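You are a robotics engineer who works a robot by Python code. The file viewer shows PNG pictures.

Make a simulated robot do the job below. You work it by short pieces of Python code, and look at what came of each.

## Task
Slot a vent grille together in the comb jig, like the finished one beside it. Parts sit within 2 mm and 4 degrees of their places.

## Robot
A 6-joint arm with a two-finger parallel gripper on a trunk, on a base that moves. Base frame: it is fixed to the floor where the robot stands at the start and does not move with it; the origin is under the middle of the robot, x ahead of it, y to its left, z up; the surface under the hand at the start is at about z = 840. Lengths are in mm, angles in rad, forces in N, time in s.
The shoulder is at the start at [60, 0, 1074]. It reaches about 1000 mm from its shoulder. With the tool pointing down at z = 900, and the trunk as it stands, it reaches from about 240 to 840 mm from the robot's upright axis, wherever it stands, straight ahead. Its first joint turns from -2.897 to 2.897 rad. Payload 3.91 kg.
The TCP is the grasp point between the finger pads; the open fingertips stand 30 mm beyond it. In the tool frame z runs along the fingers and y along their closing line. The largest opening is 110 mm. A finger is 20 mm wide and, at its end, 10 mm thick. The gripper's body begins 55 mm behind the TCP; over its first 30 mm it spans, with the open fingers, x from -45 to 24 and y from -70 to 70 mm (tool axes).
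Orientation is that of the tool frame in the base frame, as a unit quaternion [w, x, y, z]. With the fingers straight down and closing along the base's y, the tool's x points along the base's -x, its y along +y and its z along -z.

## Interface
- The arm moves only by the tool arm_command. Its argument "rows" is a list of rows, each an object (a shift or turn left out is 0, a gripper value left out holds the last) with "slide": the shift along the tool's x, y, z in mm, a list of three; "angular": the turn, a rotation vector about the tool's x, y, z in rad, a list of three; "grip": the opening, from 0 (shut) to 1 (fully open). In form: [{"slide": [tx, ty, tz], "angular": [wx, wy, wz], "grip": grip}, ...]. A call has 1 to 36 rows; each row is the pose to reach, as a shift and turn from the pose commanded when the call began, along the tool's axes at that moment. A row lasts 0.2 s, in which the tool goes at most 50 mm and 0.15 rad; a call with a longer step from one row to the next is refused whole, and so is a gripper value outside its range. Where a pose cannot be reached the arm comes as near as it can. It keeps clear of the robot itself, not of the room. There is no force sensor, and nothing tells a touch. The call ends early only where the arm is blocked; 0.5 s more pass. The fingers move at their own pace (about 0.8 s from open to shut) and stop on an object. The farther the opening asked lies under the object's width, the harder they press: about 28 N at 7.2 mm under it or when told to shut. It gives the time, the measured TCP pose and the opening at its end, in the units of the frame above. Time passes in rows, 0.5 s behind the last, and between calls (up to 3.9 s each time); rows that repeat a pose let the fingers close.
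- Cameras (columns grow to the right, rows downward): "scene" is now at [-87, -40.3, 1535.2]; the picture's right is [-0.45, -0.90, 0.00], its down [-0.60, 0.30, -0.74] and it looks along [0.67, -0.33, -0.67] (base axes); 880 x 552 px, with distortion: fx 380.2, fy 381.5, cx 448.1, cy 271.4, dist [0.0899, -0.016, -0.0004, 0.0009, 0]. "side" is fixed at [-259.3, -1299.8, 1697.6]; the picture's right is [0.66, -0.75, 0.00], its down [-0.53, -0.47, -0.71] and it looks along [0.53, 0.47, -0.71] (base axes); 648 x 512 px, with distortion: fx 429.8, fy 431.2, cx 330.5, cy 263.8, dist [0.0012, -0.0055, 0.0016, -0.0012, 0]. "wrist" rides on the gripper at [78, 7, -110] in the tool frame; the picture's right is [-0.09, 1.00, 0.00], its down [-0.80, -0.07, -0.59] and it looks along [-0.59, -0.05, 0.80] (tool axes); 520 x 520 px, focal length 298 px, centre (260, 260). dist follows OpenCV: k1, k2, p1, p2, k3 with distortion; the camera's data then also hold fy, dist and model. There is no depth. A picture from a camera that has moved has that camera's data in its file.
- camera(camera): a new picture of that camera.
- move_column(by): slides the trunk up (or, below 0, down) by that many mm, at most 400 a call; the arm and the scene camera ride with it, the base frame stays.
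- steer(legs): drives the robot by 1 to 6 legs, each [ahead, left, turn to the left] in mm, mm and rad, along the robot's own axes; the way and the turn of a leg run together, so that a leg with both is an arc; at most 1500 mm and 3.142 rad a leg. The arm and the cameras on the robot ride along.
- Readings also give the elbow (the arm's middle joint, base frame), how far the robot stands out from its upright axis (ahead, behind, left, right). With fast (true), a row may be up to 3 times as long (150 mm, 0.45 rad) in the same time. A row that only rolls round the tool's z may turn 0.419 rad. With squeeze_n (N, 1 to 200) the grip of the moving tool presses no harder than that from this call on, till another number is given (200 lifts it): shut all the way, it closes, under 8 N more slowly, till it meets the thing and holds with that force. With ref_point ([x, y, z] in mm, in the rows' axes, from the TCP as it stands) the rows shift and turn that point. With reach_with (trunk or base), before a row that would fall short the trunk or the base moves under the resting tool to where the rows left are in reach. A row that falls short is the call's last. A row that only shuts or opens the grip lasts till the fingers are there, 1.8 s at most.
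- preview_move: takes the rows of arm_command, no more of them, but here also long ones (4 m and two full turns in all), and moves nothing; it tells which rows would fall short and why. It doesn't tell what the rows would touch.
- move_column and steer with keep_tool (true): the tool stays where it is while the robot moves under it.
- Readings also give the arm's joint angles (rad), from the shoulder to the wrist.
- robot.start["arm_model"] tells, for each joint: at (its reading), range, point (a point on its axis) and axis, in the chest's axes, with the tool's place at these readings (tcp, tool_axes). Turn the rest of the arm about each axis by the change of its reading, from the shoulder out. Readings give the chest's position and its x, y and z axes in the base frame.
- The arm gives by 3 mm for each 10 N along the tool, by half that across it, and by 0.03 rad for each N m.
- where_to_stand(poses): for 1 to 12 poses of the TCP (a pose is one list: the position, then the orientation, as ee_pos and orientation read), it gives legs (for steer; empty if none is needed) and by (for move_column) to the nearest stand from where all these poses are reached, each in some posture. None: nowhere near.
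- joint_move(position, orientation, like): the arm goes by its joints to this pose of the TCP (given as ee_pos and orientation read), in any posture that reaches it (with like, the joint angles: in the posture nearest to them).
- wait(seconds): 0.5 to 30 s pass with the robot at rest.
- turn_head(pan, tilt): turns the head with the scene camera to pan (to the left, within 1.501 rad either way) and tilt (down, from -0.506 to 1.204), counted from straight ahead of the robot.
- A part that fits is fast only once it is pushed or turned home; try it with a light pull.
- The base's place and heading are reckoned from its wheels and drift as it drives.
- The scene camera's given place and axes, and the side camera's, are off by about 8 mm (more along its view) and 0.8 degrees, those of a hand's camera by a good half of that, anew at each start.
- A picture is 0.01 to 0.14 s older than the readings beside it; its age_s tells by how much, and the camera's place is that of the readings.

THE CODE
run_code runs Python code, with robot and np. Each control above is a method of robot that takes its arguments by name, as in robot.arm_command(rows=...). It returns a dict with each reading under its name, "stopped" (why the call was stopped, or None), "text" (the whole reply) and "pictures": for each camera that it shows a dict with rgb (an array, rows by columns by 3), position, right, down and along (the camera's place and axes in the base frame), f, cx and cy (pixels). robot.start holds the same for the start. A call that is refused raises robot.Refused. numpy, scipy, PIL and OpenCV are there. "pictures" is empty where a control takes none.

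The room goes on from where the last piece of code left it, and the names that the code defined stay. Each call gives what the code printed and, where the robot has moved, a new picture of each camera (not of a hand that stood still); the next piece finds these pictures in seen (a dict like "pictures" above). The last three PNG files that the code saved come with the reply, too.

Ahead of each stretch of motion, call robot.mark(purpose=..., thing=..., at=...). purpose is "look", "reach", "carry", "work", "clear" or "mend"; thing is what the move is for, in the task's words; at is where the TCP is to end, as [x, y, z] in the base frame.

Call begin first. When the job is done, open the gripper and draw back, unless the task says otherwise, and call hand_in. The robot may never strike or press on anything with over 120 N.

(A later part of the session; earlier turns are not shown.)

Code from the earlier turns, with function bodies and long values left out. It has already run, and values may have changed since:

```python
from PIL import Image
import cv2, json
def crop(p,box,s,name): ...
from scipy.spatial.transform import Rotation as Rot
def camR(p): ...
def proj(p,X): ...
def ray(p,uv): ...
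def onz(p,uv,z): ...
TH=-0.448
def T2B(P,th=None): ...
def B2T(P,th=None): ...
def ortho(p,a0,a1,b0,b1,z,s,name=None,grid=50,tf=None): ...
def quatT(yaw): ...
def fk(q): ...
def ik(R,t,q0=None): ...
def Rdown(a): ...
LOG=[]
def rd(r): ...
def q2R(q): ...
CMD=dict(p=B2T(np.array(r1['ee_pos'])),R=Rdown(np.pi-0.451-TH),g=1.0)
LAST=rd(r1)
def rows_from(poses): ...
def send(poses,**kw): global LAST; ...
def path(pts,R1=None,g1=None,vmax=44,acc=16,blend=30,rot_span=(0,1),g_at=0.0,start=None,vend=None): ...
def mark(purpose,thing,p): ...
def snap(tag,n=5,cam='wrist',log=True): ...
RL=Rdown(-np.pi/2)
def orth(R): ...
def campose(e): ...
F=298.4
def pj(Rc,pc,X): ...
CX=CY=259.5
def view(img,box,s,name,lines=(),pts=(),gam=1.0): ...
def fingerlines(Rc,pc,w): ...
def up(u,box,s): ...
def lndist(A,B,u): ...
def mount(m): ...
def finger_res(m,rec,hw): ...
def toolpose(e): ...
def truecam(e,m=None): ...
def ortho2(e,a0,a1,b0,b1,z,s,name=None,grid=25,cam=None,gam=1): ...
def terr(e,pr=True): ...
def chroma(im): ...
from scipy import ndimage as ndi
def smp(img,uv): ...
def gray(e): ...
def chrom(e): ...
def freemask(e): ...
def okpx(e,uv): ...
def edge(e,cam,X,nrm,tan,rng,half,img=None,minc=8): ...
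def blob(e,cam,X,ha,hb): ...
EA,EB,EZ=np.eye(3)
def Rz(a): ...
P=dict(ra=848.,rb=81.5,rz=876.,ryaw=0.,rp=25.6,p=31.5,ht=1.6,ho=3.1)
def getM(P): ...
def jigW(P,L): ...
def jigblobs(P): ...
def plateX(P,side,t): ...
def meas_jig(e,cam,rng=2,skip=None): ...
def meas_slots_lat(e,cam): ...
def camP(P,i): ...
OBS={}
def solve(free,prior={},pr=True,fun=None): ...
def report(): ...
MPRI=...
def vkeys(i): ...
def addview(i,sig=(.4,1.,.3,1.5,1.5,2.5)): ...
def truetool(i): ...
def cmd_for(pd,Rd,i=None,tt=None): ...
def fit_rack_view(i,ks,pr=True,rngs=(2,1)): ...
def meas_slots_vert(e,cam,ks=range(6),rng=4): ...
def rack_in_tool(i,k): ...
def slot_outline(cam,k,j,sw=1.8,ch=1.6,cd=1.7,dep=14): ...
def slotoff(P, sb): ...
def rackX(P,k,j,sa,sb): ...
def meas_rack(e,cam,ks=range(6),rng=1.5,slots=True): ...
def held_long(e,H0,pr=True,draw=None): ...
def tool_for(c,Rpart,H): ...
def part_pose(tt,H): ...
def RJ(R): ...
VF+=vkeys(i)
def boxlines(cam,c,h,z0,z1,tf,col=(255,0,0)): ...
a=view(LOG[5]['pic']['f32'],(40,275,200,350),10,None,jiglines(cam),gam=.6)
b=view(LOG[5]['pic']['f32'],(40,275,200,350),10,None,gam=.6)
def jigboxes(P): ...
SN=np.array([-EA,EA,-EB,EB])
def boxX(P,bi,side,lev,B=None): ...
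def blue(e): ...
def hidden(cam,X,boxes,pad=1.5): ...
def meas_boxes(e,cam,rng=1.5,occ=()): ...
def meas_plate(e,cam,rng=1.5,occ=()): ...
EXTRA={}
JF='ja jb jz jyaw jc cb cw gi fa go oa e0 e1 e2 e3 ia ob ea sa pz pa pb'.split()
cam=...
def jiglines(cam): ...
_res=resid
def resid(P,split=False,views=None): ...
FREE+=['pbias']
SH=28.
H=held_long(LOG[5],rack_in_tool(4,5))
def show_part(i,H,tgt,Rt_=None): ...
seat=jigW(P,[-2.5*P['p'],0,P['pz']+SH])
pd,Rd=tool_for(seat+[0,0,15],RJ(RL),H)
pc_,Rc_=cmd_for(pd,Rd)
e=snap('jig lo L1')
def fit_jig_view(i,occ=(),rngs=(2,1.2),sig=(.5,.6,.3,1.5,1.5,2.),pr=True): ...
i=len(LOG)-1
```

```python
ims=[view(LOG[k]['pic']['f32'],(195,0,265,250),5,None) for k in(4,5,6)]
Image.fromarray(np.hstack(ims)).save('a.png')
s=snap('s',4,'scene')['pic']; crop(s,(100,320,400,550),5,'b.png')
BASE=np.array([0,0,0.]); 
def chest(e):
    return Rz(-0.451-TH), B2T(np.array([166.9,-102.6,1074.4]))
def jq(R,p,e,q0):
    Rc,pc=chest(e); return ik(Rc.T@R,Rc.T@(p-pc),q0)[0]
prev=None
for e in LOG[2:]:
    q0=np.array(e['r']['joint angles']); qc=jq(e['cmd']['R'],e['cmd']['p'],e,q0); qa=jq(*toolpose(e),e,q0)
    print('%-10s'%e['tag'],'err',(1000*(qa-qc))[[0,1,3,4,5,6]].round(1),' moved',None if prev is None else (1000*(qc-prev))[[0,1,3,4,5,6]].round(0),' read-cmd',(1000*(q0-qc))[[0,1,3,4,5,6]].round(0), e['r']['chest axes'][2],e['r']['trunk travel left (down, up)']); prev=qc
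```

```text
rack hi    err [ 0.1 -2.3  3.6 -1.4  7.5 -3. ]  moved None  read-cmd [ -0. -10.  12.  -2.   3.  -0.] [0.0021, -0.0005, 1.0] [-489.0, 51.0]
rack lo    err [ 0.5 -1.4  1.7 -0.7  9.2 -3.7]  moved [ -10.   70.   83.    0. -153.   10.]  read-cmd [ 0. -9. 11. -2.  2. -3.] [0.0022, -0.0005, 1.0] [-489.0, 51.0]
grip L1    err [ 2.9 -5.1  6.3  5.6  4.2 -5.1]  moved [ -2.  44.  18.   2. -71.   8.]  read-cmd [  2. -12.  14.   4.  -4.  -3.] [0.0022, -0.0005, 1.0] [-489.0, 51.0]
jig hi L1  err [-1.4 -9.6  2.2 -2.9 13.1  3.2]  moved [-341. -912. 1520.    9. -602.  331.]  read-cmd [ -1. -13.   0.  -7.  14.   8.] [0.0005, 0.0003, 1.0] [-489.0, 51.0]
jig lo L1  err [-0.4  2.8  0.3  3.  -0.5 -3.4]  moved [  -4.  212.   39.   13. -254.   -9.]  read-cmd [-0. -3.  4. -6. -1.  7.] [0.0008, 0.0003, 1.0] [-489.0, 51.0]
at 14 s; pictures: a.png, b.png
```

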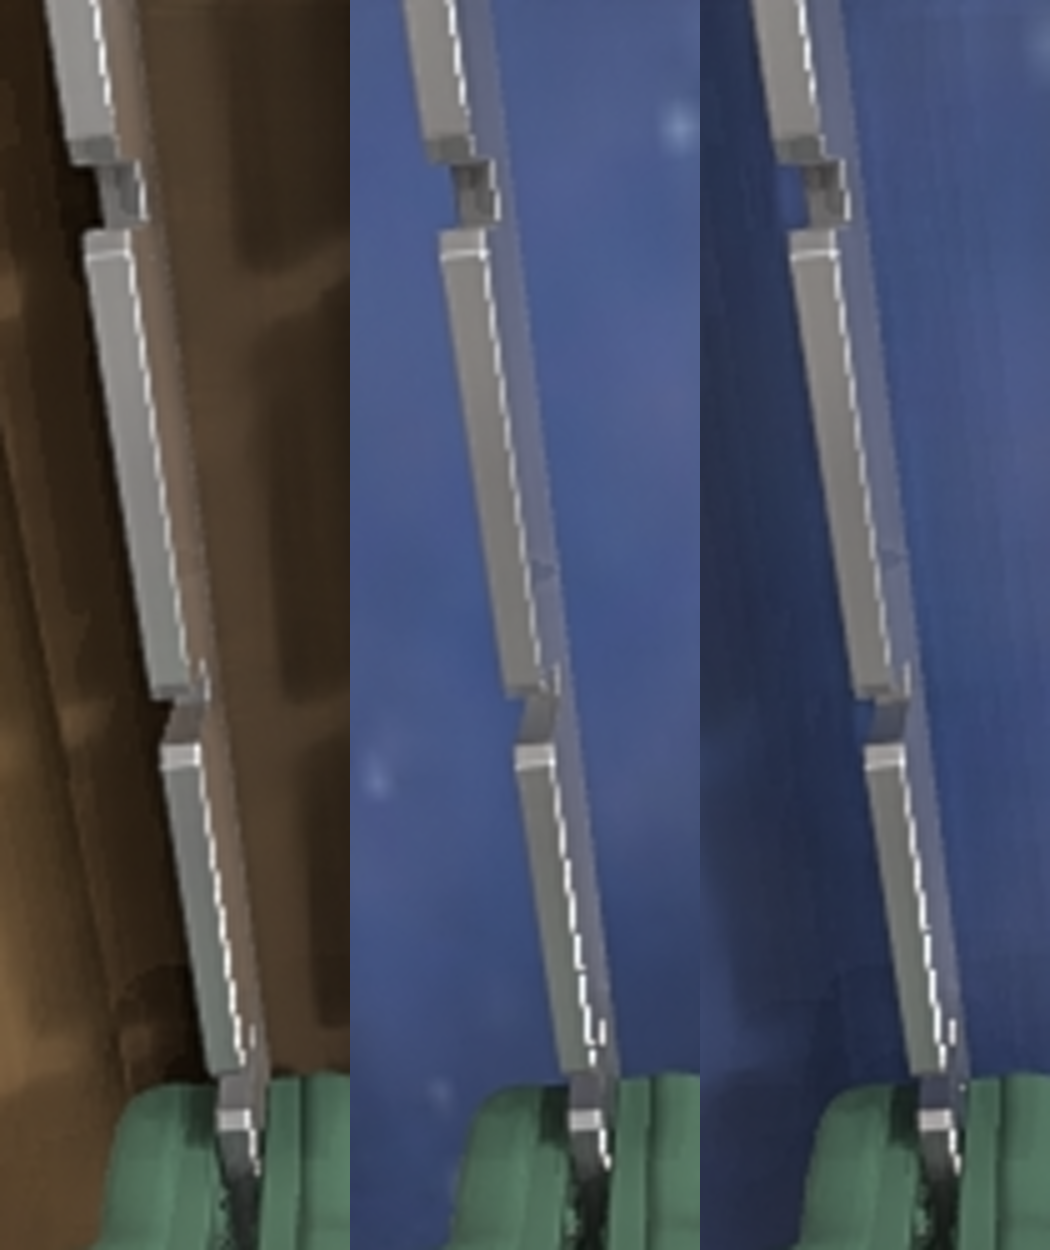

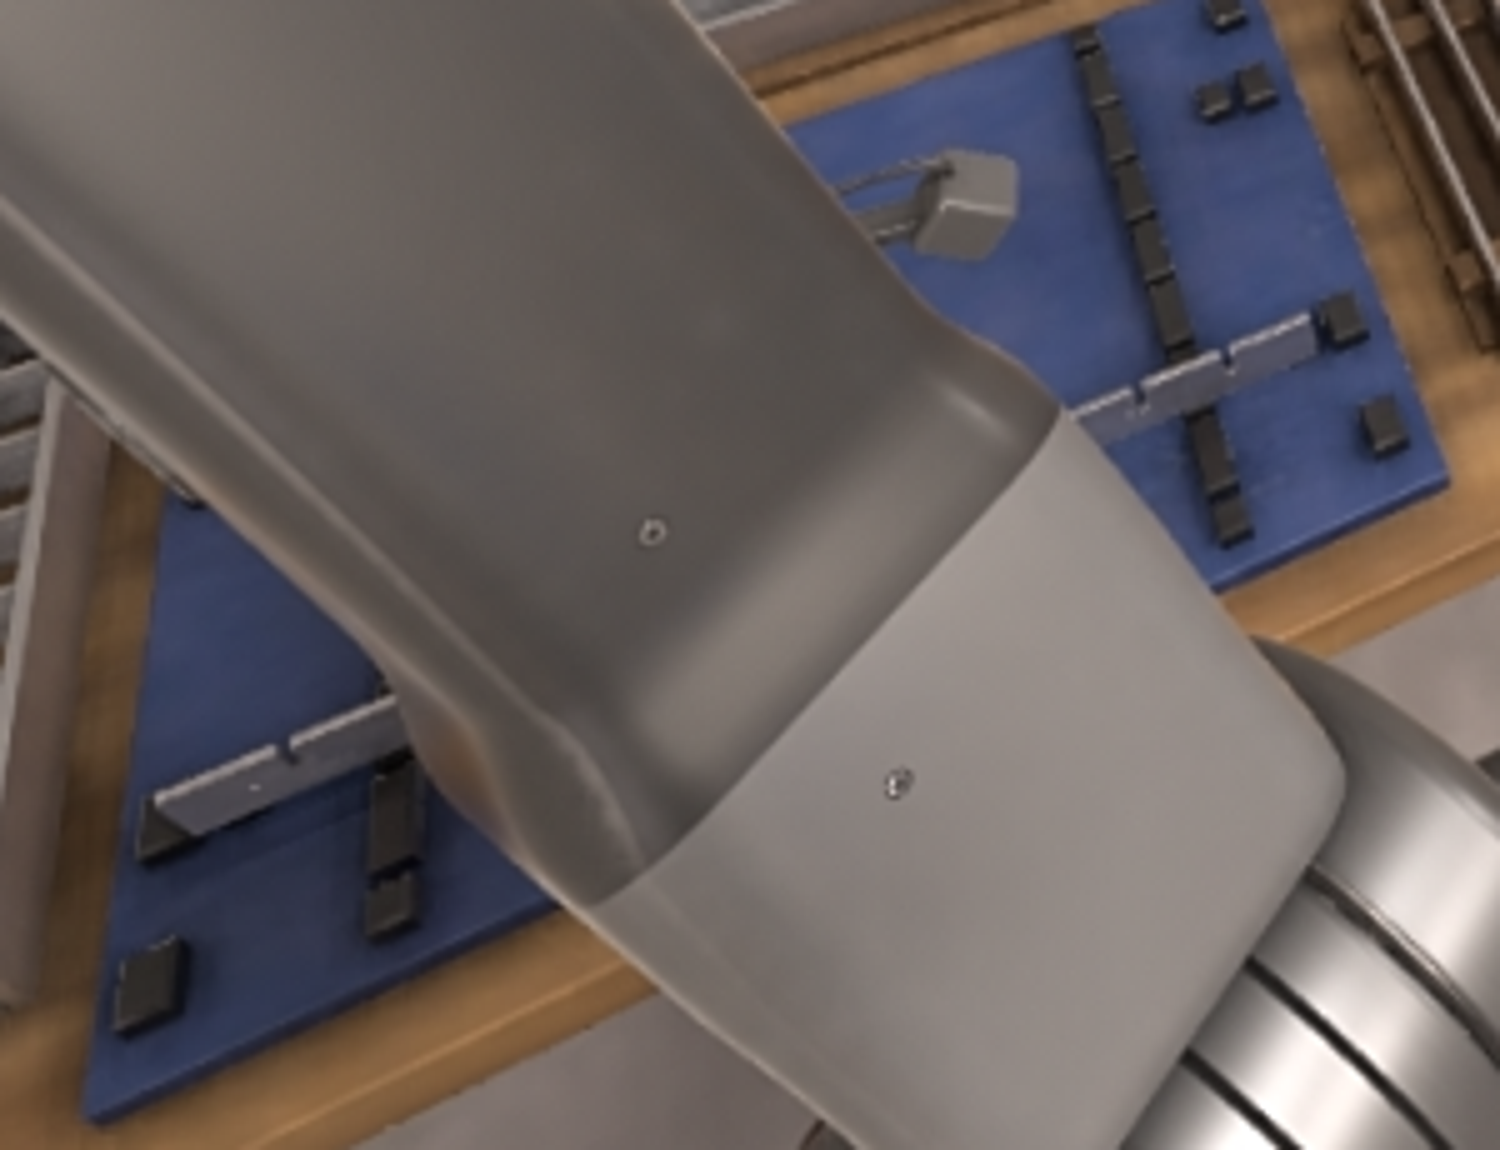

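```python
e=snap('jig lo L1 b'); terr(e); terr(LOG[6])
i=len(LOG)-1; fit_jig_view(i); show_part(i,H,seat)
print(np.abs(e['pic']['f32']-LOG[6]['pic']['f32']).mean())
# shift between the two pictures on the plate's near edge
print(OBS[6]['plate'][:,2].round(2),OBS[i]['plate'][:,2].round(2))
```

```text
jig lo L1 b tool [533.98  85.99 905.36] - cmd [-0.78 -0.07 -0.93] rot [-0.4  2.8  1.1]
jig lo L1 tool [533.98  85.99 905.36] - cmd [-0.78 -0.07 -0.93] rot [-0.4  2.8  1.1]
v7_0 0.14±0.15, v7_1 0.00±0.60, v7_2 -0.01±0.30, v7_3 -0.03±1.48, v7_4 -0.09±1.47, v7_5 -0.15±1.27
{'plate7': (9, 0.28)}
part top centre - target [ 0.97  1.79 11.04] rot [3.6 1.6 1. ]
2.152602
[373.96 367.84 362.97 358.79 354.9  351.47 348.52 345.45 343.13] [373.96 367.84 362.96 358.79 354.89 351.47 348.51 345.45 343.13]
at 14 s; pictures: none, as the robot has not moved
```

```python
LOG.pop(); OBS.pop(7)
for k in vkeys(7): P.pop(k)
def orthoF(e,cam,img,a0,a1,b0,b1,z,s):
    a=a1-(np.arange(int((a1-a0)*s))+.5)/s; b=b1-(np.arange(int((b1-b0)*s))+.5)/s
    A,B=np.meshgrid(a,b,indexing='ij'); X=np.stack([A,B,np.full_like(A,z)],-1)
    uv=pj(*cam,X); ok=okpx(e,uv)&(((X-cam[1])@cam[0])[...,2]>20)
    return smp(img,uv),ok,A,B
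def lred(e):
    if 'lr' not in e: e['lr']=np.log(np.asarray(e['pic'].get('f32',e['pic']['rgb']),np.float32)[...,:2].mean(2)+10)
    return e['lr']
def hp(im,ok,s,s1=.8,s2=3.5):
    w=ok.astype(np.float32); g=lambda x,t:ndi.gaussian_filter(x,t*s)
    return (g(im*w,s1)/(g(w,s1)+1e-6)-g(im*w,s2)/(g(w,s2)+1e-6))*w
out=[]
for i in(1,5,6):
    im,ok,A,B=orthoF(LOG[i],camP(P,i),lred(LOG[i]),470,755,-40,205,P['pz'],2)
    out.append(np.clip(128+hp(im,ok,2)*1500,0,255).astype(np.uint8))
Image.fromarray(np.hstack(out)).save('a.png')
```

```text
at 14 s; pictures: a.png
```

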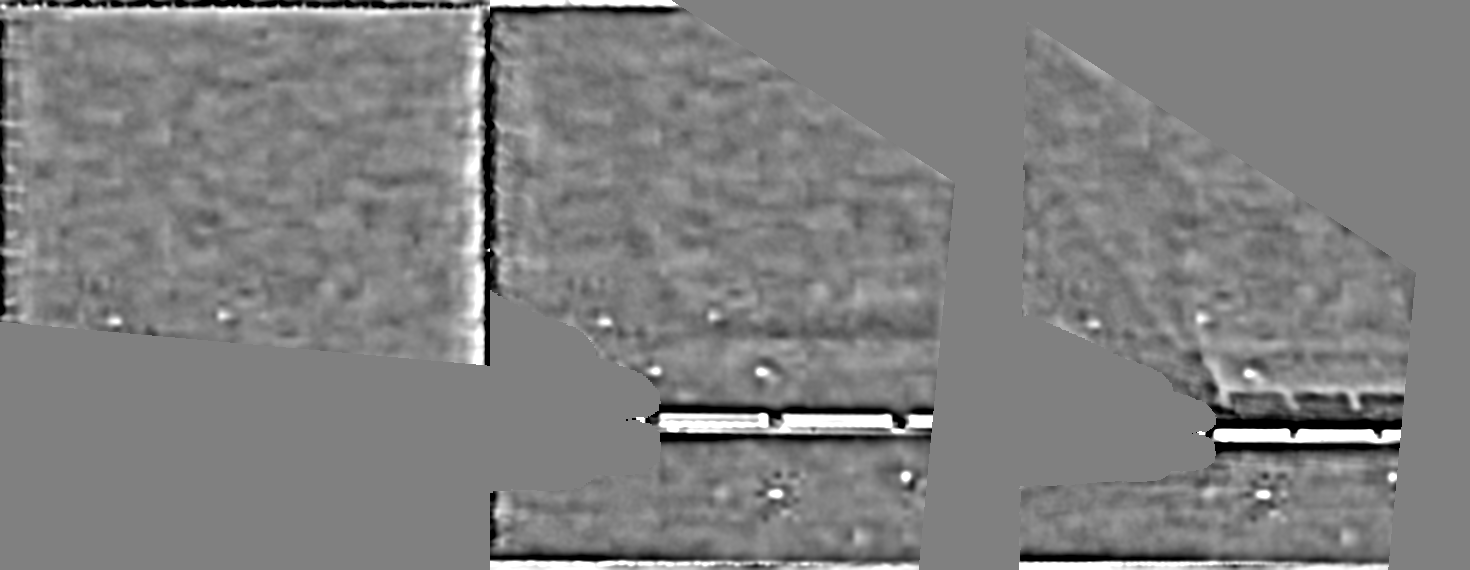

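```python
def backz(cam,uv,z):
    uv=np.asarray(uv,float); r=np.stack([(uv[...,0]-CX)/F,(uv[...,1]-CY)/F,np.ones(uv.shape[:-1])],-1)@cam[0].T
    return cam[1]+r*((z-cam[1][2])/r[...,2])[...,None]
def texX(P,O):
    X=np.zeros((len(O),3))
    for rv in np.unique(O[:,0]):
        m=O[:,0]==rv; X[m]=backz(camP(P,int(rv)),O[m,1:3],P['pz'])
    return X
EXTRA['tex']=texX
def hullmask(cam,boxes,pad=1.):
    m=np.zeros((520,520),np.uint8)
    for lo,hi in boxes:
        lo=np.array(lo)-pad; hi=np.array(hi)+pad; ax=int(np.argmax(hi-lo)); cuts=np.linspace(lo[ax],hi[ax],9)
        for c0,c1 in zip(cuts[:-1],cuts[1:]):
            l,h=lo.copy(),hi.copy(); l[ax],h[ax]=c0,c1
            V=np.array([[x,y,z] for x in(l[0],h[0]) for y in(l[1],h[1]) for z in(l[2],h[2])])
            if ((V-cam[1])@cam[0])[:,2].min()<15: continue
            cv2.fillConvexPoly(m,cv2.convexHull(pj(*cam,V).round().astype(np.int32)),1)
    return m>0
def heldbox(i,H,L=176,hgt=SH,t=1.6):
    c,R=part_pose(truetool(i),H); V=np.array([c+R@[x,y,z] for x in(-L,L) for y in(-t,t) for z in(0,hgt)]); return V.min(0),V.max(0)
def texmap(i):
    e=LOG[i]; cam=camP(P,i); a0,a1,b0,b1=P['ja']-135,P['ja']+135,P['jb']-116,P['jb']+116
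    return e,cam,(a0,a1,b0,b1)
def meas_tex(i,ref,rng=3,minncc=.72,w=11):
    s=2; box=texmap(i)[2]; Z=[]
    for k in(ref,i):
        e=LOG[k]; cam=camP(P,k); im,ok,A,B=orthoF(e,cam,lred(e),*box,P['pz'],s)
        occ=orthoF(e,cam,hullmask(cam,e.get('occ',[]),2.5).astype(np.float32),*box,P['pz'],s)[0]>0; ok&=~occ
        Z.append((hp(im,ok,s).astype(np.float32),ok,cam))
    O=[]; r=int(rng*s); h=int(w*s)
    for y in range(h+r,A.shape[0]-h-r,h):
        for x in range(h+r,A.shape[1]-h-r,h):
            if not(Z[0][1][y-h:y+h+1,x-h:x+h+1].all() and Z[1][1][y-h-r//2:y+h+r//2+1,x-h-r//2:x+h+r//2+1].all()): continue
            T=Z[0][0][y-h:y+h+1,x-h:x+h+1]; C=cv2.matchTemplate(Z[1][0][y-h-r:y+h+r+1,x-h-r:x+h+r+1],T,cv2.TM_CCOEFF_NORMED)
            yy,xx=np.unravel_index(C.argmax(),C.shape)
            if C.max()<minncc or min(yy,xx)==0 or max(yy,xx)==2*r: continue
            cy_,cx_=2*C[yy,xx]-C[yy-1,xx]-C[yy+1,xx],2*C[yy,xx]-C[yy,xx-1]-C[yy,xx+1]
            dy=yy-r+.5*(C[yy+1,xx]-C[yy-1,xx])/cy_; dx=xx-r+.5*(C[yy,xx+1]-C[yy,xx-1])/cx_
            X=np.array([A[y,x],B[y,x],P['pz']]); X2=X-[dy/s,dx/s,0]; u0=pj(*Z[0][2],X); u=pj(*Z[1][2],X2)
            for d,cv in((EA,cy_),(EB,cx_)):
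                sig=np.sqrt(.15**2+(1-C.max())/cv*.02)          # mm
                g=np.linalg.inv(np.stack([pj(*Z[1][2],X2+EA)-u,pj(*Z[1][2],X2+EB)-u],1))[0 if d is EA else 1]
                O.append((ref,*u0,*u,*(g*.4/sig/1.5)))
    return np.array(O).reshape(-1,7)
for i in(5,6): LOG[i]['occ']=[heldbox(i,H)]
VF+=vkeys(6)
for it in range(2):
    OBS[1]['tex']=meas_tex(1,5); OBS[6]['tex']=meas_tex(6,5); print(len(OBS[1]['tex']),len(OBS[6]['tex']))
    solve(FREE+VF,MPRI,it==1)
report(); M=getM(P)
seat=jigW(P,[-2.5*P['p'],0,P['pz']+SH]); H=held_long(LOG[4],rack_in_tool(4,5)); H[3]=-.5; show_part(6,H,seat)
```

```text
314 132
314 140
ra 847.34±0.22, rb 83.08±0.43, rz 873.49±0.41, ryaw -5.51±1.41, rp 25.86±0.03, p 31.87±0.04, ht 1.64±0.02, ho 2.40±0.07, m0 0.47±0.22, m1 7.61±0.16, m2 9.75±0.36, m3 -0.45±0.81, m4 0.85±1.04, m5 0.08±1.02, rec 0.92±0.11, hw 9.76±0.08, s0a -0.31±0.58, s0b 3.49±0.64, s0y -4.51±1.55, ja 612.17±0.25, jb 84.06±0.42, jz 862.02±0.46, jyaw -4.44±1.36, jc 1.80±0.01, cb 127.81±0.16, cw 5.86±0.09, gi 2.02±0.09, fa 114.28±0.21, go 2.95±0.17, oa 130.47±0.25, e0 163.98±0.32, e1 175.49±0.34, e2 181.07±0.27, e3 194.37±0.30, ia 7.78±0.23, ob 9.38±0.20, ea 64.22±0.18, sa 114.21±0.27, pz 851.42±0.46, pa 139.07±0.31, pb 203.38±0.39, pbias 0.69±0.21, v1_0 -0.56±0.32, v1_1 1.43±0.48, v1_2 0.34±0.23, v1_3 0.37±1.07, v1_4 0.32±1.01, v1_5 0.44±1.02, v2_0 -0.21±0.25, v2_1 0.54±0.51, v2_2 -0.23±0.22, v2_3 0.02±1.07, v2_4 -1.35±1.14, v2_5 -0.74±1.10, v3_0 -0.01±0.23, v3_1 -0.86±0.49, v3_2 -0.55±0.18, v3_3 -0.10±1.11, v3_4 0.21±1.11, v3_5 -1.49±1.17, v4_0 0.11±0.23, v4_1 0.76±0.49, v4_2 -0.13±0.19, v4_3 0.19±1.18, v4_4 -0.84±1.15, v4_5 -0.30±1.24, v5_0 0.61±0.29, v5_1 0.23±0.39, v5_2 0.14±0.20, v5_3 0.39±1.03, v5_4 -1.44±0.94, v5_5 1.20±1.06, v6_0 0.43±0.29, v6_1 -0.89±0.39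, v6_2 0.48±0.21, v6_3 -0.72±1.23, v6_4 -0.26±1.14, v6_5 -0.64±1.15
{'fing': (20, 0.35), 'rack4': (62, 0.49), 'box0': (54, 0.28), 'plate0': (23, 0.24), 'rack1': (169, 0.19), 'box1': (59, 0.36), 'plate1': (36, 0.26), 'tex1': (314, 0.22), 'rack2': (135, 0.21), 'box2': (11, 0.32), 'rack3': (97, 0.16), 'box5': (27, 0.32), 'plate5': (19, 0.4), 'plate6': (9, 0.34), 'tex6': (140, 0.27)}
held [ 0.42  0.11 14.55 -0.82 -7.86] n 18 res [ 0.2  0.2  0.3  0.2  0.2 -0.1]
part top centre - target [ 1.77  0.41 11.87] rot [2.5 1.5 0.8]
at 14 s; pictures: none, as the robot has not moved
```

```python
def after(tag,H,seat,occ=(),Rp=None,refs=(5,),hb=None):
    e=snap(tag); terr(e); i=len(LOG)-1; addview(i,(.6,.9,.4,2,2,2.))
    e['occ']=list(occ)+([(hb or heldbox)(i,H)] if H is not None else [])
    for rng in(2,1.2):
        cam=camP(P,i); OBS[i]=dict(box=meas_boxes(e,cam,rng,e['occ']),plate=meas_plate(e,cam,rng,e['occ']),tex=np.vstack([meas_tex(i,r) for r in refs]))
        solve(vkeys(i),MPRI,rng<2,fun=lambda Q:resid(Q,views=[i]))
    print({k:(len(v),round(float(np.sqrt(np.mean((v*.4)**2))),2)) for k,v in resid(P,True,[i]).items()})
    if H is not None: show_part(i,H,seat,Rp)
    return i
pd,Rd=tool_for(seat,RJ(RL),H); pc_,Rc_=cmd_for(pd,Rd); print(pc_-CMD['p'])
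mark('work','long slat 1',pc_)
ps=[(pc_+[0,0,z],Rc_,None) for z in(11.8,8,3,-1.5,-3)]
r=send(ps)
i=after('seat L1',H,seat); held_long(LOG[i],H)
s=snap('s',4,'scene')['pic']; crop(s,(100,320,400,550),5,'b.png')
```

```text
[ -1.7921694   -0.37557576 -11.87058743]
t 15.1 cmd [533.   85.7 891.4] err [-0.9 -1.6 -0.4] rot [-5.  2.  1.] grip 2.2 stopped None
seat L1 tool [531.93  85.72 892.41] - cmd [-1.03  0.03  0.99] rot [-4.7  6.5  2.1]
v7_0 0.68±0.10, v7_1 -0.18±0.12, v7_2 -0.69±0.13, v7_3 1.10±1.55, v7_4 0.07±1.39, v7_5 0.94±0.89
{'plate7': (8, 0.22), 'tex7': (96, 0.21)}
part top centre - target [-0.06  0.77 -2.25] rot [-2.5  4.   2.6]
held [ 0.44  0.15 14.49  0.62 -7.82] n 18 res [ 0.3  0.3  0.3  0.3  0.2 -0.1]
at 15 s; pictures: scene, wrist, side, b.png
```

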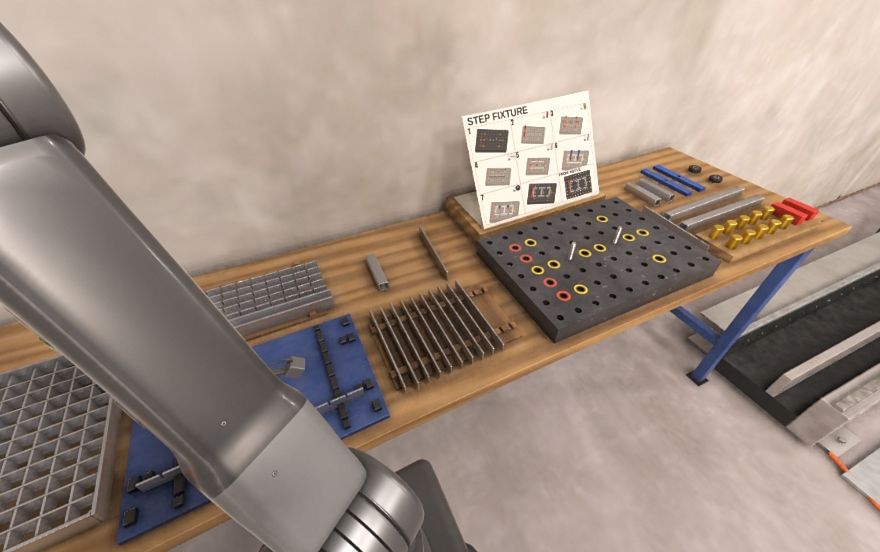

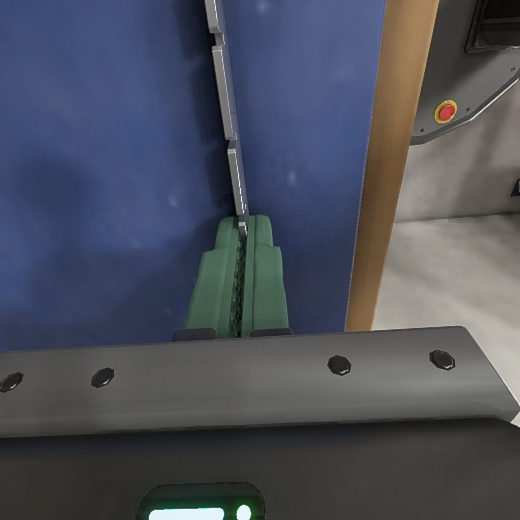

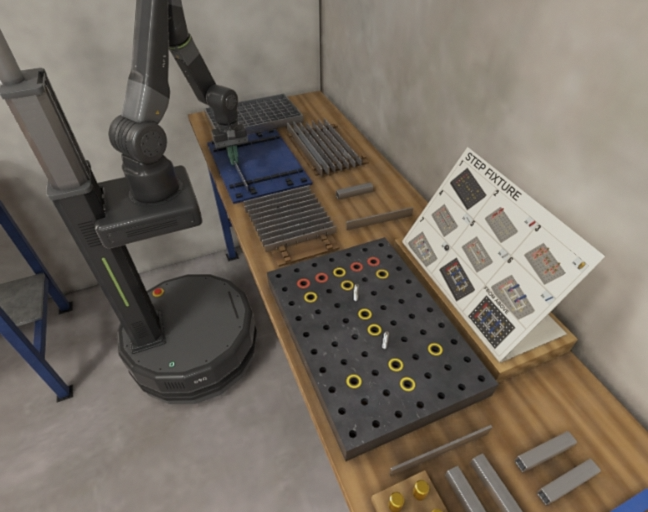

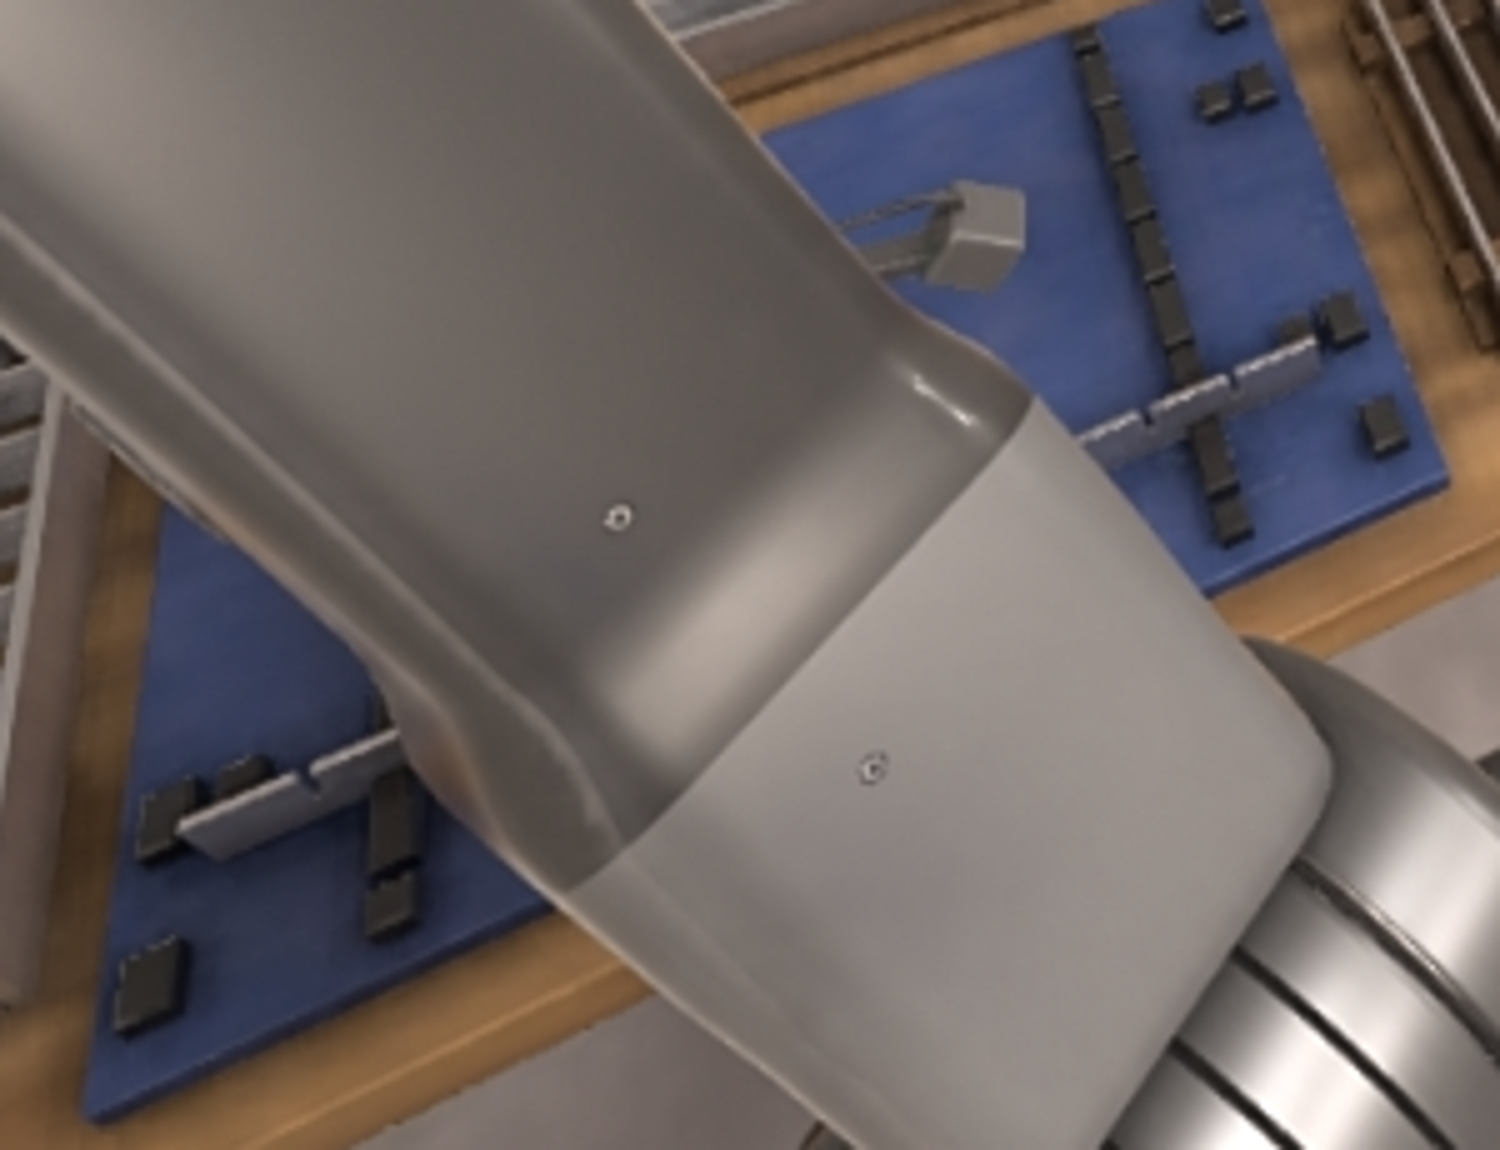

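```python
for i in(2,3,4):
    cam=camP(P,i); res=[]
    for k in range(4):
        for j in(-2,-1,0,1,2):
            X=rackX(P,k,j,0,0)+[1.5,0,-26]
            m=edge(LOG[i],cam,X,-EZ,EB,7,8,minc=2)
            if m: res.append((k,j,round(26+m[2],1)))
    print(i,res)
cam=camP(P,7); c,R=part_pose(truetool(7),H); print(c, cam[1])
for s in(30,60,70):
    X=c+R@[s,1.5,26]
    print([ (lambda m: m and round(26+m[2]*sg,1))(edge(LOG[7],cam,X,sg*R[:,2],R[:,0],9,5,minc=2)) for sg in(1,)])
# frame bars in the rack: top edges
for i in(1,2):
    cam=camP(P,i)
    for k in(-1,-2):
        X=rackX(P,k,1,0,0)
        for z in(880,882,884):
            X[2]=z; ms=[edge(LOG[i],cam,X+sa*2.5*EA,sa*EA,EB,3,10) for sa in(-1,1)]
            print(i,k,z,[m and round(m[2],2) for m in ms],end=' | ')
        print()
```

```text
2 [(0, -2, np.float64(25.2)), (0, -1, np.float64(25.3)), (0, 0, np.float64(25.4)), (0, 1, np.float64(25.5)), (0, 2, np.float64(25.4)), (1, -2, np.float64(25.3)), (1, -1, np.float64(25.4)), (1, 0, np.float64(25.3)), (1, 1, np.float64(25.5)), (1, 2, np.float64(25.4)), (2, -2, np.float64(25.2)), (2, -1, np.float64(25.5)), (2, 0, np.float64(25.4)), (2, 1, np.float64(25.6)), (2, 2, np.float64(25.6)), (3, -2, np.float64(25.5)), (3, -1, np.float64(25.8)), (3, 0, np.float64(26.2)), (3, 1, np.float64(27.0)), (3, 2, np.float64(25.5))]
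3 [(0, -2, np.float64(25.3)), (0, -1, np.float64(25.3)), (0, 0, np.float64(25.4)), (0, 1, np.float64(25.4)), (0, 2, np.float64(25.5)), (1, -2, np.float64(25.2)), (1, -1, np.float64(25.3)), (1, 0, np.float64(25.3)), (1, 1, np.float64(25.4)), (1, 2, np.float64(25.4)), (2, -2, np.float64(25.2)), (2, -1, np.float64(25.2)), (2, 0, np.float64(25.3)), (2, 1, np.float64(25.5)), (2, 2, np.float64(25.4)), (3, -2, np.float64(25.0)), (3, -1, np.float64(25.3)), (3, 0, np.float64(25.3)), (3, 1, np.float64(25.3)), (3, 2, np.float64(25.5))]
4 [(0, 0, np.float64(25.2)), (0, 1, np.float64(25.3)), (0, 2, np.float64(25.3)), (1, -2, np.float64(25.2)), (1, -1, np.float64(25.2)), (1, 0, np.float64(25.2)), (1, 1, np.float64(25.3)), (1, 2, np.float64(25.2)), (2, -2, np.float64(25.2)), (2, -1, np.float64(25.2)), (2, 0, np.float64(25.3)), (2, 1, np.float64(25.3)), (2, 2, np.float64(25.2)), (3, -2, np.float64(25.1)), (3, -1, np.float64(25.1)), (3, 0, np.float64(25.3)), (3, 1, np.float64(25.3))]
[532.44157804  85.18749907 877.16988729] [518.71179437   6.35949331 991.90453207]
[np.float64(23.9)]
[np.float64(24.6)]
[np.float64(24.7)]
1 -1 880 [np.float64(0.03), np.float64(0.6)] | 1 -1 882 [np.float64(1.05), np.float64(-0.45)] | 1 -1 884 [np.float64(2.06), np.float64(-1.51)] | 
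1 -2 880 [np.float64(-0.15), np.float64(0.55)] | 1 -2 882 [np.float64(0.74), np.float64(-0.37)] | 1 -2 884 [np.float64(1.64), np.float64(-1.28)] | 
2 -1 880 [np.float64(-0.04), np.float64(-0.17)] | 2 -1 882 [np.float64(-1.33), np.float64(1.07)] | 2 -1 884 [np.float64(-2.62), np.float64(2.33)] | 
2 -2 880 [np.float64(0.13), np.float64(-0.38)] | 2 -2 882 [np.float64(-1.4), np.float64(1.11)] | 2 -2 884 [np.float64(-2.92), np.float64(2.59)] |
at 15 s; pictures: none, as the robot has not moved
```

```python
SH=25.5; FH=32.
seat=jigW(P,[-2.5*P['p'],0,P['pz']+SH])
p0=CMD['p']+[0,-0.7,0]; R0=CMD['R']
mark('work','long slat 1',p0)
r=send([(p0+[0,0,z],R0,None) for z in(0.3,-2,-4)])
i=after('press L1',H,seat)
r=send([(p0+[0,0,z],R0,None) for z in(-1,1.5,2.5)])
i=after('pull L1',H,seat); held_long(LOG[i],H)
```

```text
t 16.0 cmd [533.   85.  887.4] err [-1.4 -0.   3.7] rot [-1. -0.  3.] grip 2.2 stopped None
press L1 tool [530.38  83.6  891.55] - cmd [-2.58 -1.38  4.13] rot [-0.7  3.1  2.8]
v8_0 2.07±0.11, v8_1 0.83±0.13, v8_2 -0.02±0.13, v8_3 -0.56±1.56, v8_4 -0.28±1.43, v8_5 0.75±0.93
{'plate8': (8, 0.23), 'tex8': (92, 0.22)}
part top centre - target [-0.17 -0.3   0.06] rot [-0.2  0.2  3.1]
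t 16.9 cmd [533.   85.  893.9] err [-2.2 -1.3  0.2] rot [-0.  2.  3.] grip 2.2 stopped None
pull L1 tool [532.23  83.03 893.6 ] - cmd [-0.73 -1.95 -0.32] rot [0.2 6.1 1.6]
v9_0 0.41±0.10, v9_1 1.07±0.12, v9_2 0.01±0.13, v9_3 -0.09±1.54, v9_4 0.02±1.34, v9_5 1.54±0.87
{'plate9': (8, 0.25), 'tex9': (100, 0.22)}
part top centre - target [-0.03 -0.61  2.14] rot [1.2 3.6 2.6]
held [ 0.43  0.15 14.46  0.47 -7.87] n 18 res [ 0.3  0.3  0.3  0.3  0.2 -0.1]
at 17 s; pictures: scene, wrist, side
```

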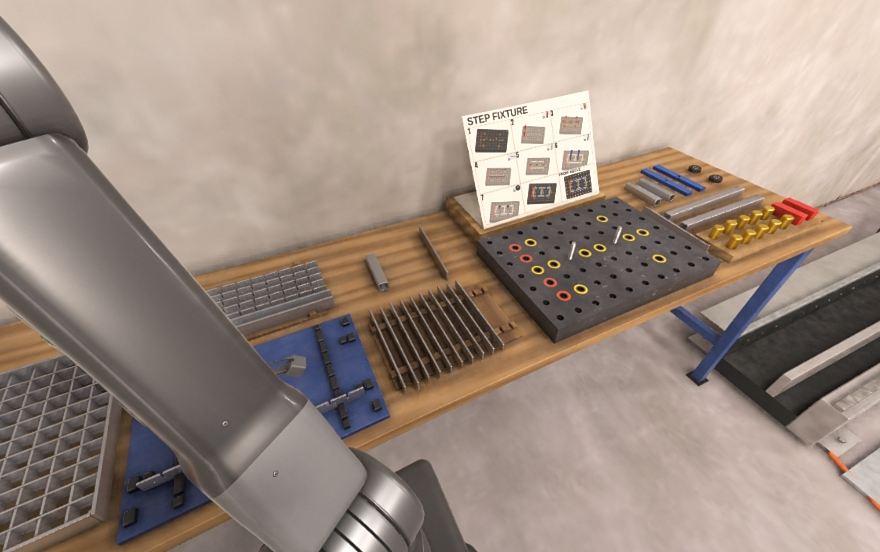

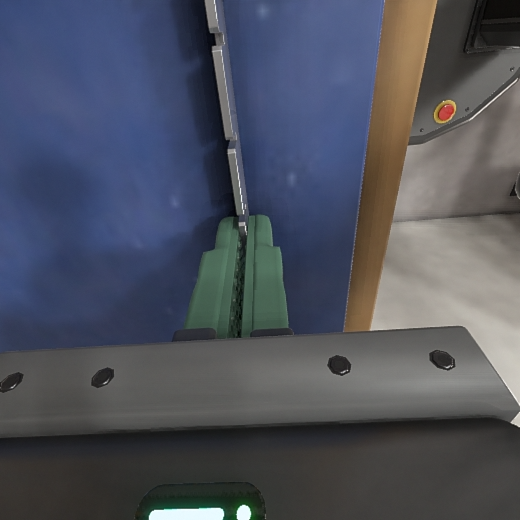

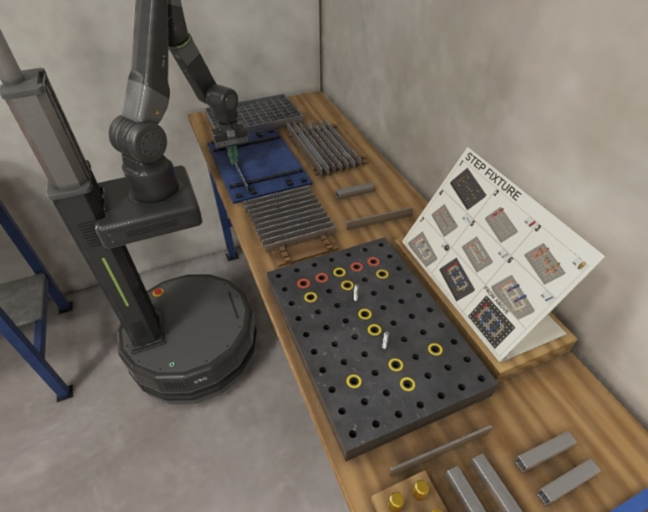

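```python
def tab():
    for i,e in enumerate(LOG):
        if 'cmd' in e and 'v%d_0'%i in P:
            Rt,pt=truetool(i); print('%2d %-11s'%(i,e['tag']),e['cmd']['p'].round(0),'true-cmd',(pt-e['cmd']['p']).round(2),(1000*Rot.from_matrix(Rt@e['cmd']['R'].T).as_rotvec()).round(1),' ee-cmd',(B2T(np.array(e['r']['ee_pos']))-e['cmd']['p']).round(1))
p0=p0+[0,0.4,0]
mark('work','long slat 1',p0)
r=send([(p0+[0,0,z],R0,None) for z in(0,-4,-8,-8)])
i=after('press2 L1',H,seat); held_long(LOG[i],H)
r=send([(p0+[0,0,z],R0,None) for z in(-3,1,2)])
i=after('pull2 L1',H,seat); held_long(LOG[i],H)
tab()
```

```text
t 17.8 cmd [533.   85.4 883.4] err [-0.7 -1.5  9.4] rot [-1. -0.  3.] grip 2.2 stopped None
press2 L1 tool [531.47  84.75 891.88] - cmd [-1.49 -0.63  8.46] rot [-0.3  3.2  3.1]
v10_0 1.09±0.10, v10_1 0.10±0.12, v10_2 -0.37±0.13, v10_3 -0.86±1.57, v10_4 1.06±1.39, v10_5 0.32±0.90
{'plate10': (8, 0.23), 'tex10': (96, 0.22)}
part top centre - target [-0.07  0.13  0.04] rot [-0.   1.8  3. ]
held [ 0.43  0.14 14.46  0.26 -7.87] n 18 res [ 0.3  0.3  0.3  0.3  0.2 -0.1]
t 18.9 cmd [533.   85.4 893.4] err [-2.2 -0.9  0.3] rot [-0.  2. -0.] grip 2.2 stopped None
pull2 L1 tool [530.35  83.65 894.32] - cmd [-2.61 -1.73  0.9 ] rot [0.3 3.6 1.2]
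v11_0 1.59±0.11, v11_1 1.26±0.13, v11_2 -1.05±0.13, v11_3 -0.35±1.52, v11_4 0.92±1.40, v11_5 2.08±0.91
{'plate11': (8, 0.23), 'tex11': (100, 0.19)}
part top centre - target [-0.7  0.2  1.8] rot [1.  2.  2.9]
held [ 0.42  0.15 14.45  0.41 -7.88] n 18 res [ 0.3  0.3  0.3  0.3  0.2 -0.1]
 2 rack hi     [ 981.   75. 1005.] true-cmd [-2.48 -0.34  0.27] [-3.3  7.   2.2]  ee-cmd [-2.3  0.7  0.5]
 3 rack lo     [978.  82. 925.] true-cmd [-2.12 -1.84 -0.02] [-2.9  9.3  1.9]  ee-cmd [-0.7 -1.5 -2. ]
 4 grip L1     [979.  83. 887.] true-cmd [-2.03 -0.81  1.18] [4.2 5.5 0.2]  ee-cmd [-0.8 -2.2  0.2]
 5 jig hi L1   [534.  83. 974.] true-cmd [-1.65 -1.15  2.63] [-4.2  2.5  1.7]  ee-cmd [-1.9 -1.4  2.7]
 6 jig lo L1   [535.  86. 906.] true-cmd [-0.35 -0.96 -0.45] [-1.1  2.5  0.5]  ee-cmd [-0.5 -0.5 -1.4]
 7 seat L1     [533.  86. 891.] true-cmd [-0.35 -0.15  0.3 ] [-3.7  6.6  3. ]  ee-cmd [-0.9 -1.6 -0.4]
 8 press L1    [533.  85. 887.] true-cmd [-0.52 -0.55  4.11] [-1.3  2.8  3.6]  ee-cmd [-1.4 -0.   3.7]
 9 pull L1     [533.  85. 894.] true-cmd [-0.32 -0.88 -0.31] [0.1 6.2 3.1]  ee-cmd [-2.2 -1.3  0.2]
10 press2 L1   [533.  85. 883.] true-cmd [-0.4  -0.53  8.09] [-1.2  4.3  3.5]  ee-cmd [-0.7 -1.5  9.4]
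11 pull2 L1    [533.  85. 893.] true-cmd [-1.03 -0.47 -0.15] [-0.1  4.6  3.3]  ee-cmd [-2.2 -0.9  0.3]
at 19 s; pictures: scene, wrist, side
```

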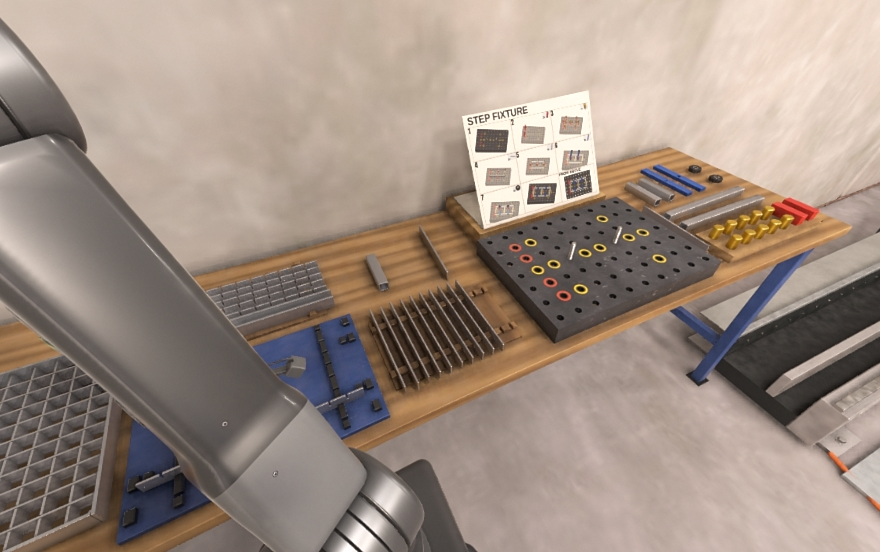

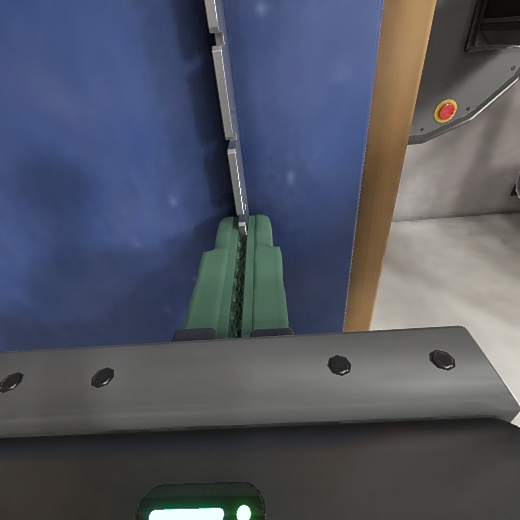

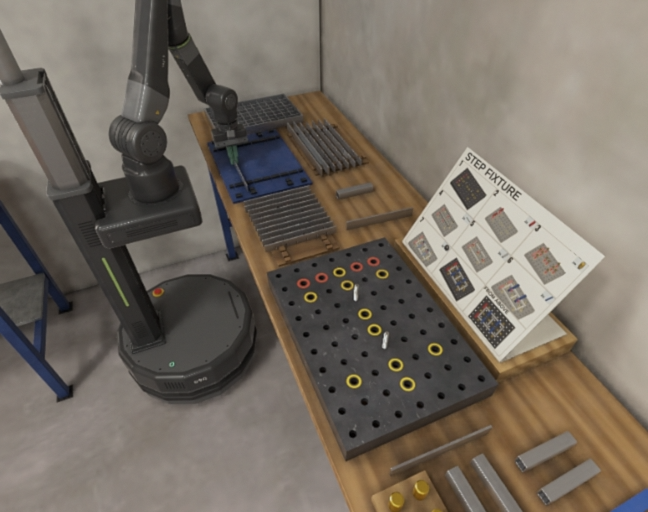

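```python
for i in range(1,len(LOG)): addview(i,(.8,.8,.7,1.5,1.5,1.5))
OPEN=15/110
def release_and_go(down,tgt,Rt,thing,nxt,zsafe=935,blend=35):
    p1=CMD['p']+down; R1=CMD['R']
    mark('clear',thing,p1)
    ps=([(p1,R1,None)] if np.abs(down).max()>0 else [])+[(p1,R1,OPEN)]
    r=send(ps)
    mark('reach',nxt,tgt)
    return send(path([[p1[0],p1[1],zsafe],[tgt[0],tgt[1],zsafe+10],tgt],Rt,blend=blend,rot_span=(.12,.92)))
def rack_hover(k,top=None):
    pd=rackX(P,k,0,0,0)+[0,0,42]
    if top: pd[2]=top+42
    return pd+[1.5,1,0],Rot.from_rotvec([.002,-.006,-.002]).as_matrix()@Rz(P['ryaw']/1000)@RL
tgt,Rt=rack_hover(4)
r=release_and_go(np.array([0.3,0,-2.6]),tgt,Rt,'long slat 1','long slat 2',zsafe=940)
def rack_view(tag,ks):
    e=snap(tag); i=len(LOG)-1; addview(i,(.8,.8,.7,1.5,1.5,1.5))
    for rng in(2,1):
        OBS[i]={'rack':meas_rack(e,camP(P,i),ks,rng)}
        solve(vkeys(i),MPRI,False,fun=lambda Q:resid(Q,views=[i]))
    Rt,pt=truetool(i); v=resid(P,views=[i])*.4
    print(i,tag,'n',len(v),'rms',np.sqrt(np.mean(v**2)).round(2),'true-cmd',(pt-e['cmd']['p']).round(2),(1000*Rot.from_matrix(Rt@e['cmd']['R'].T).as_rotvec()).round(1))
    return i
i=rack_view('hover L2',range(5)); print(rack_in_tool(i,4).round(2))
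```

```text
t 19.7 cmd [533.3  85.4 890.8] err [-2.1 -0.8 -1.4] rot [ 1. -1.  3.] grip 15.5 stopped None
t 23.5 cmd [952.3  83.5 915.5] err [ 0.7 -1.9 -0.6] rot [2. 6. 4.] grip 15.5 stopped None
12 hover L2 n 79 rms 0.42 true-cmd [ 0.29 -0.88  0.36] [2.6 5.8 3. ]
[ 0.33  1.79 42.35  0.95 -4.56]
at 23 s; pictures: scene, wrist, side
```

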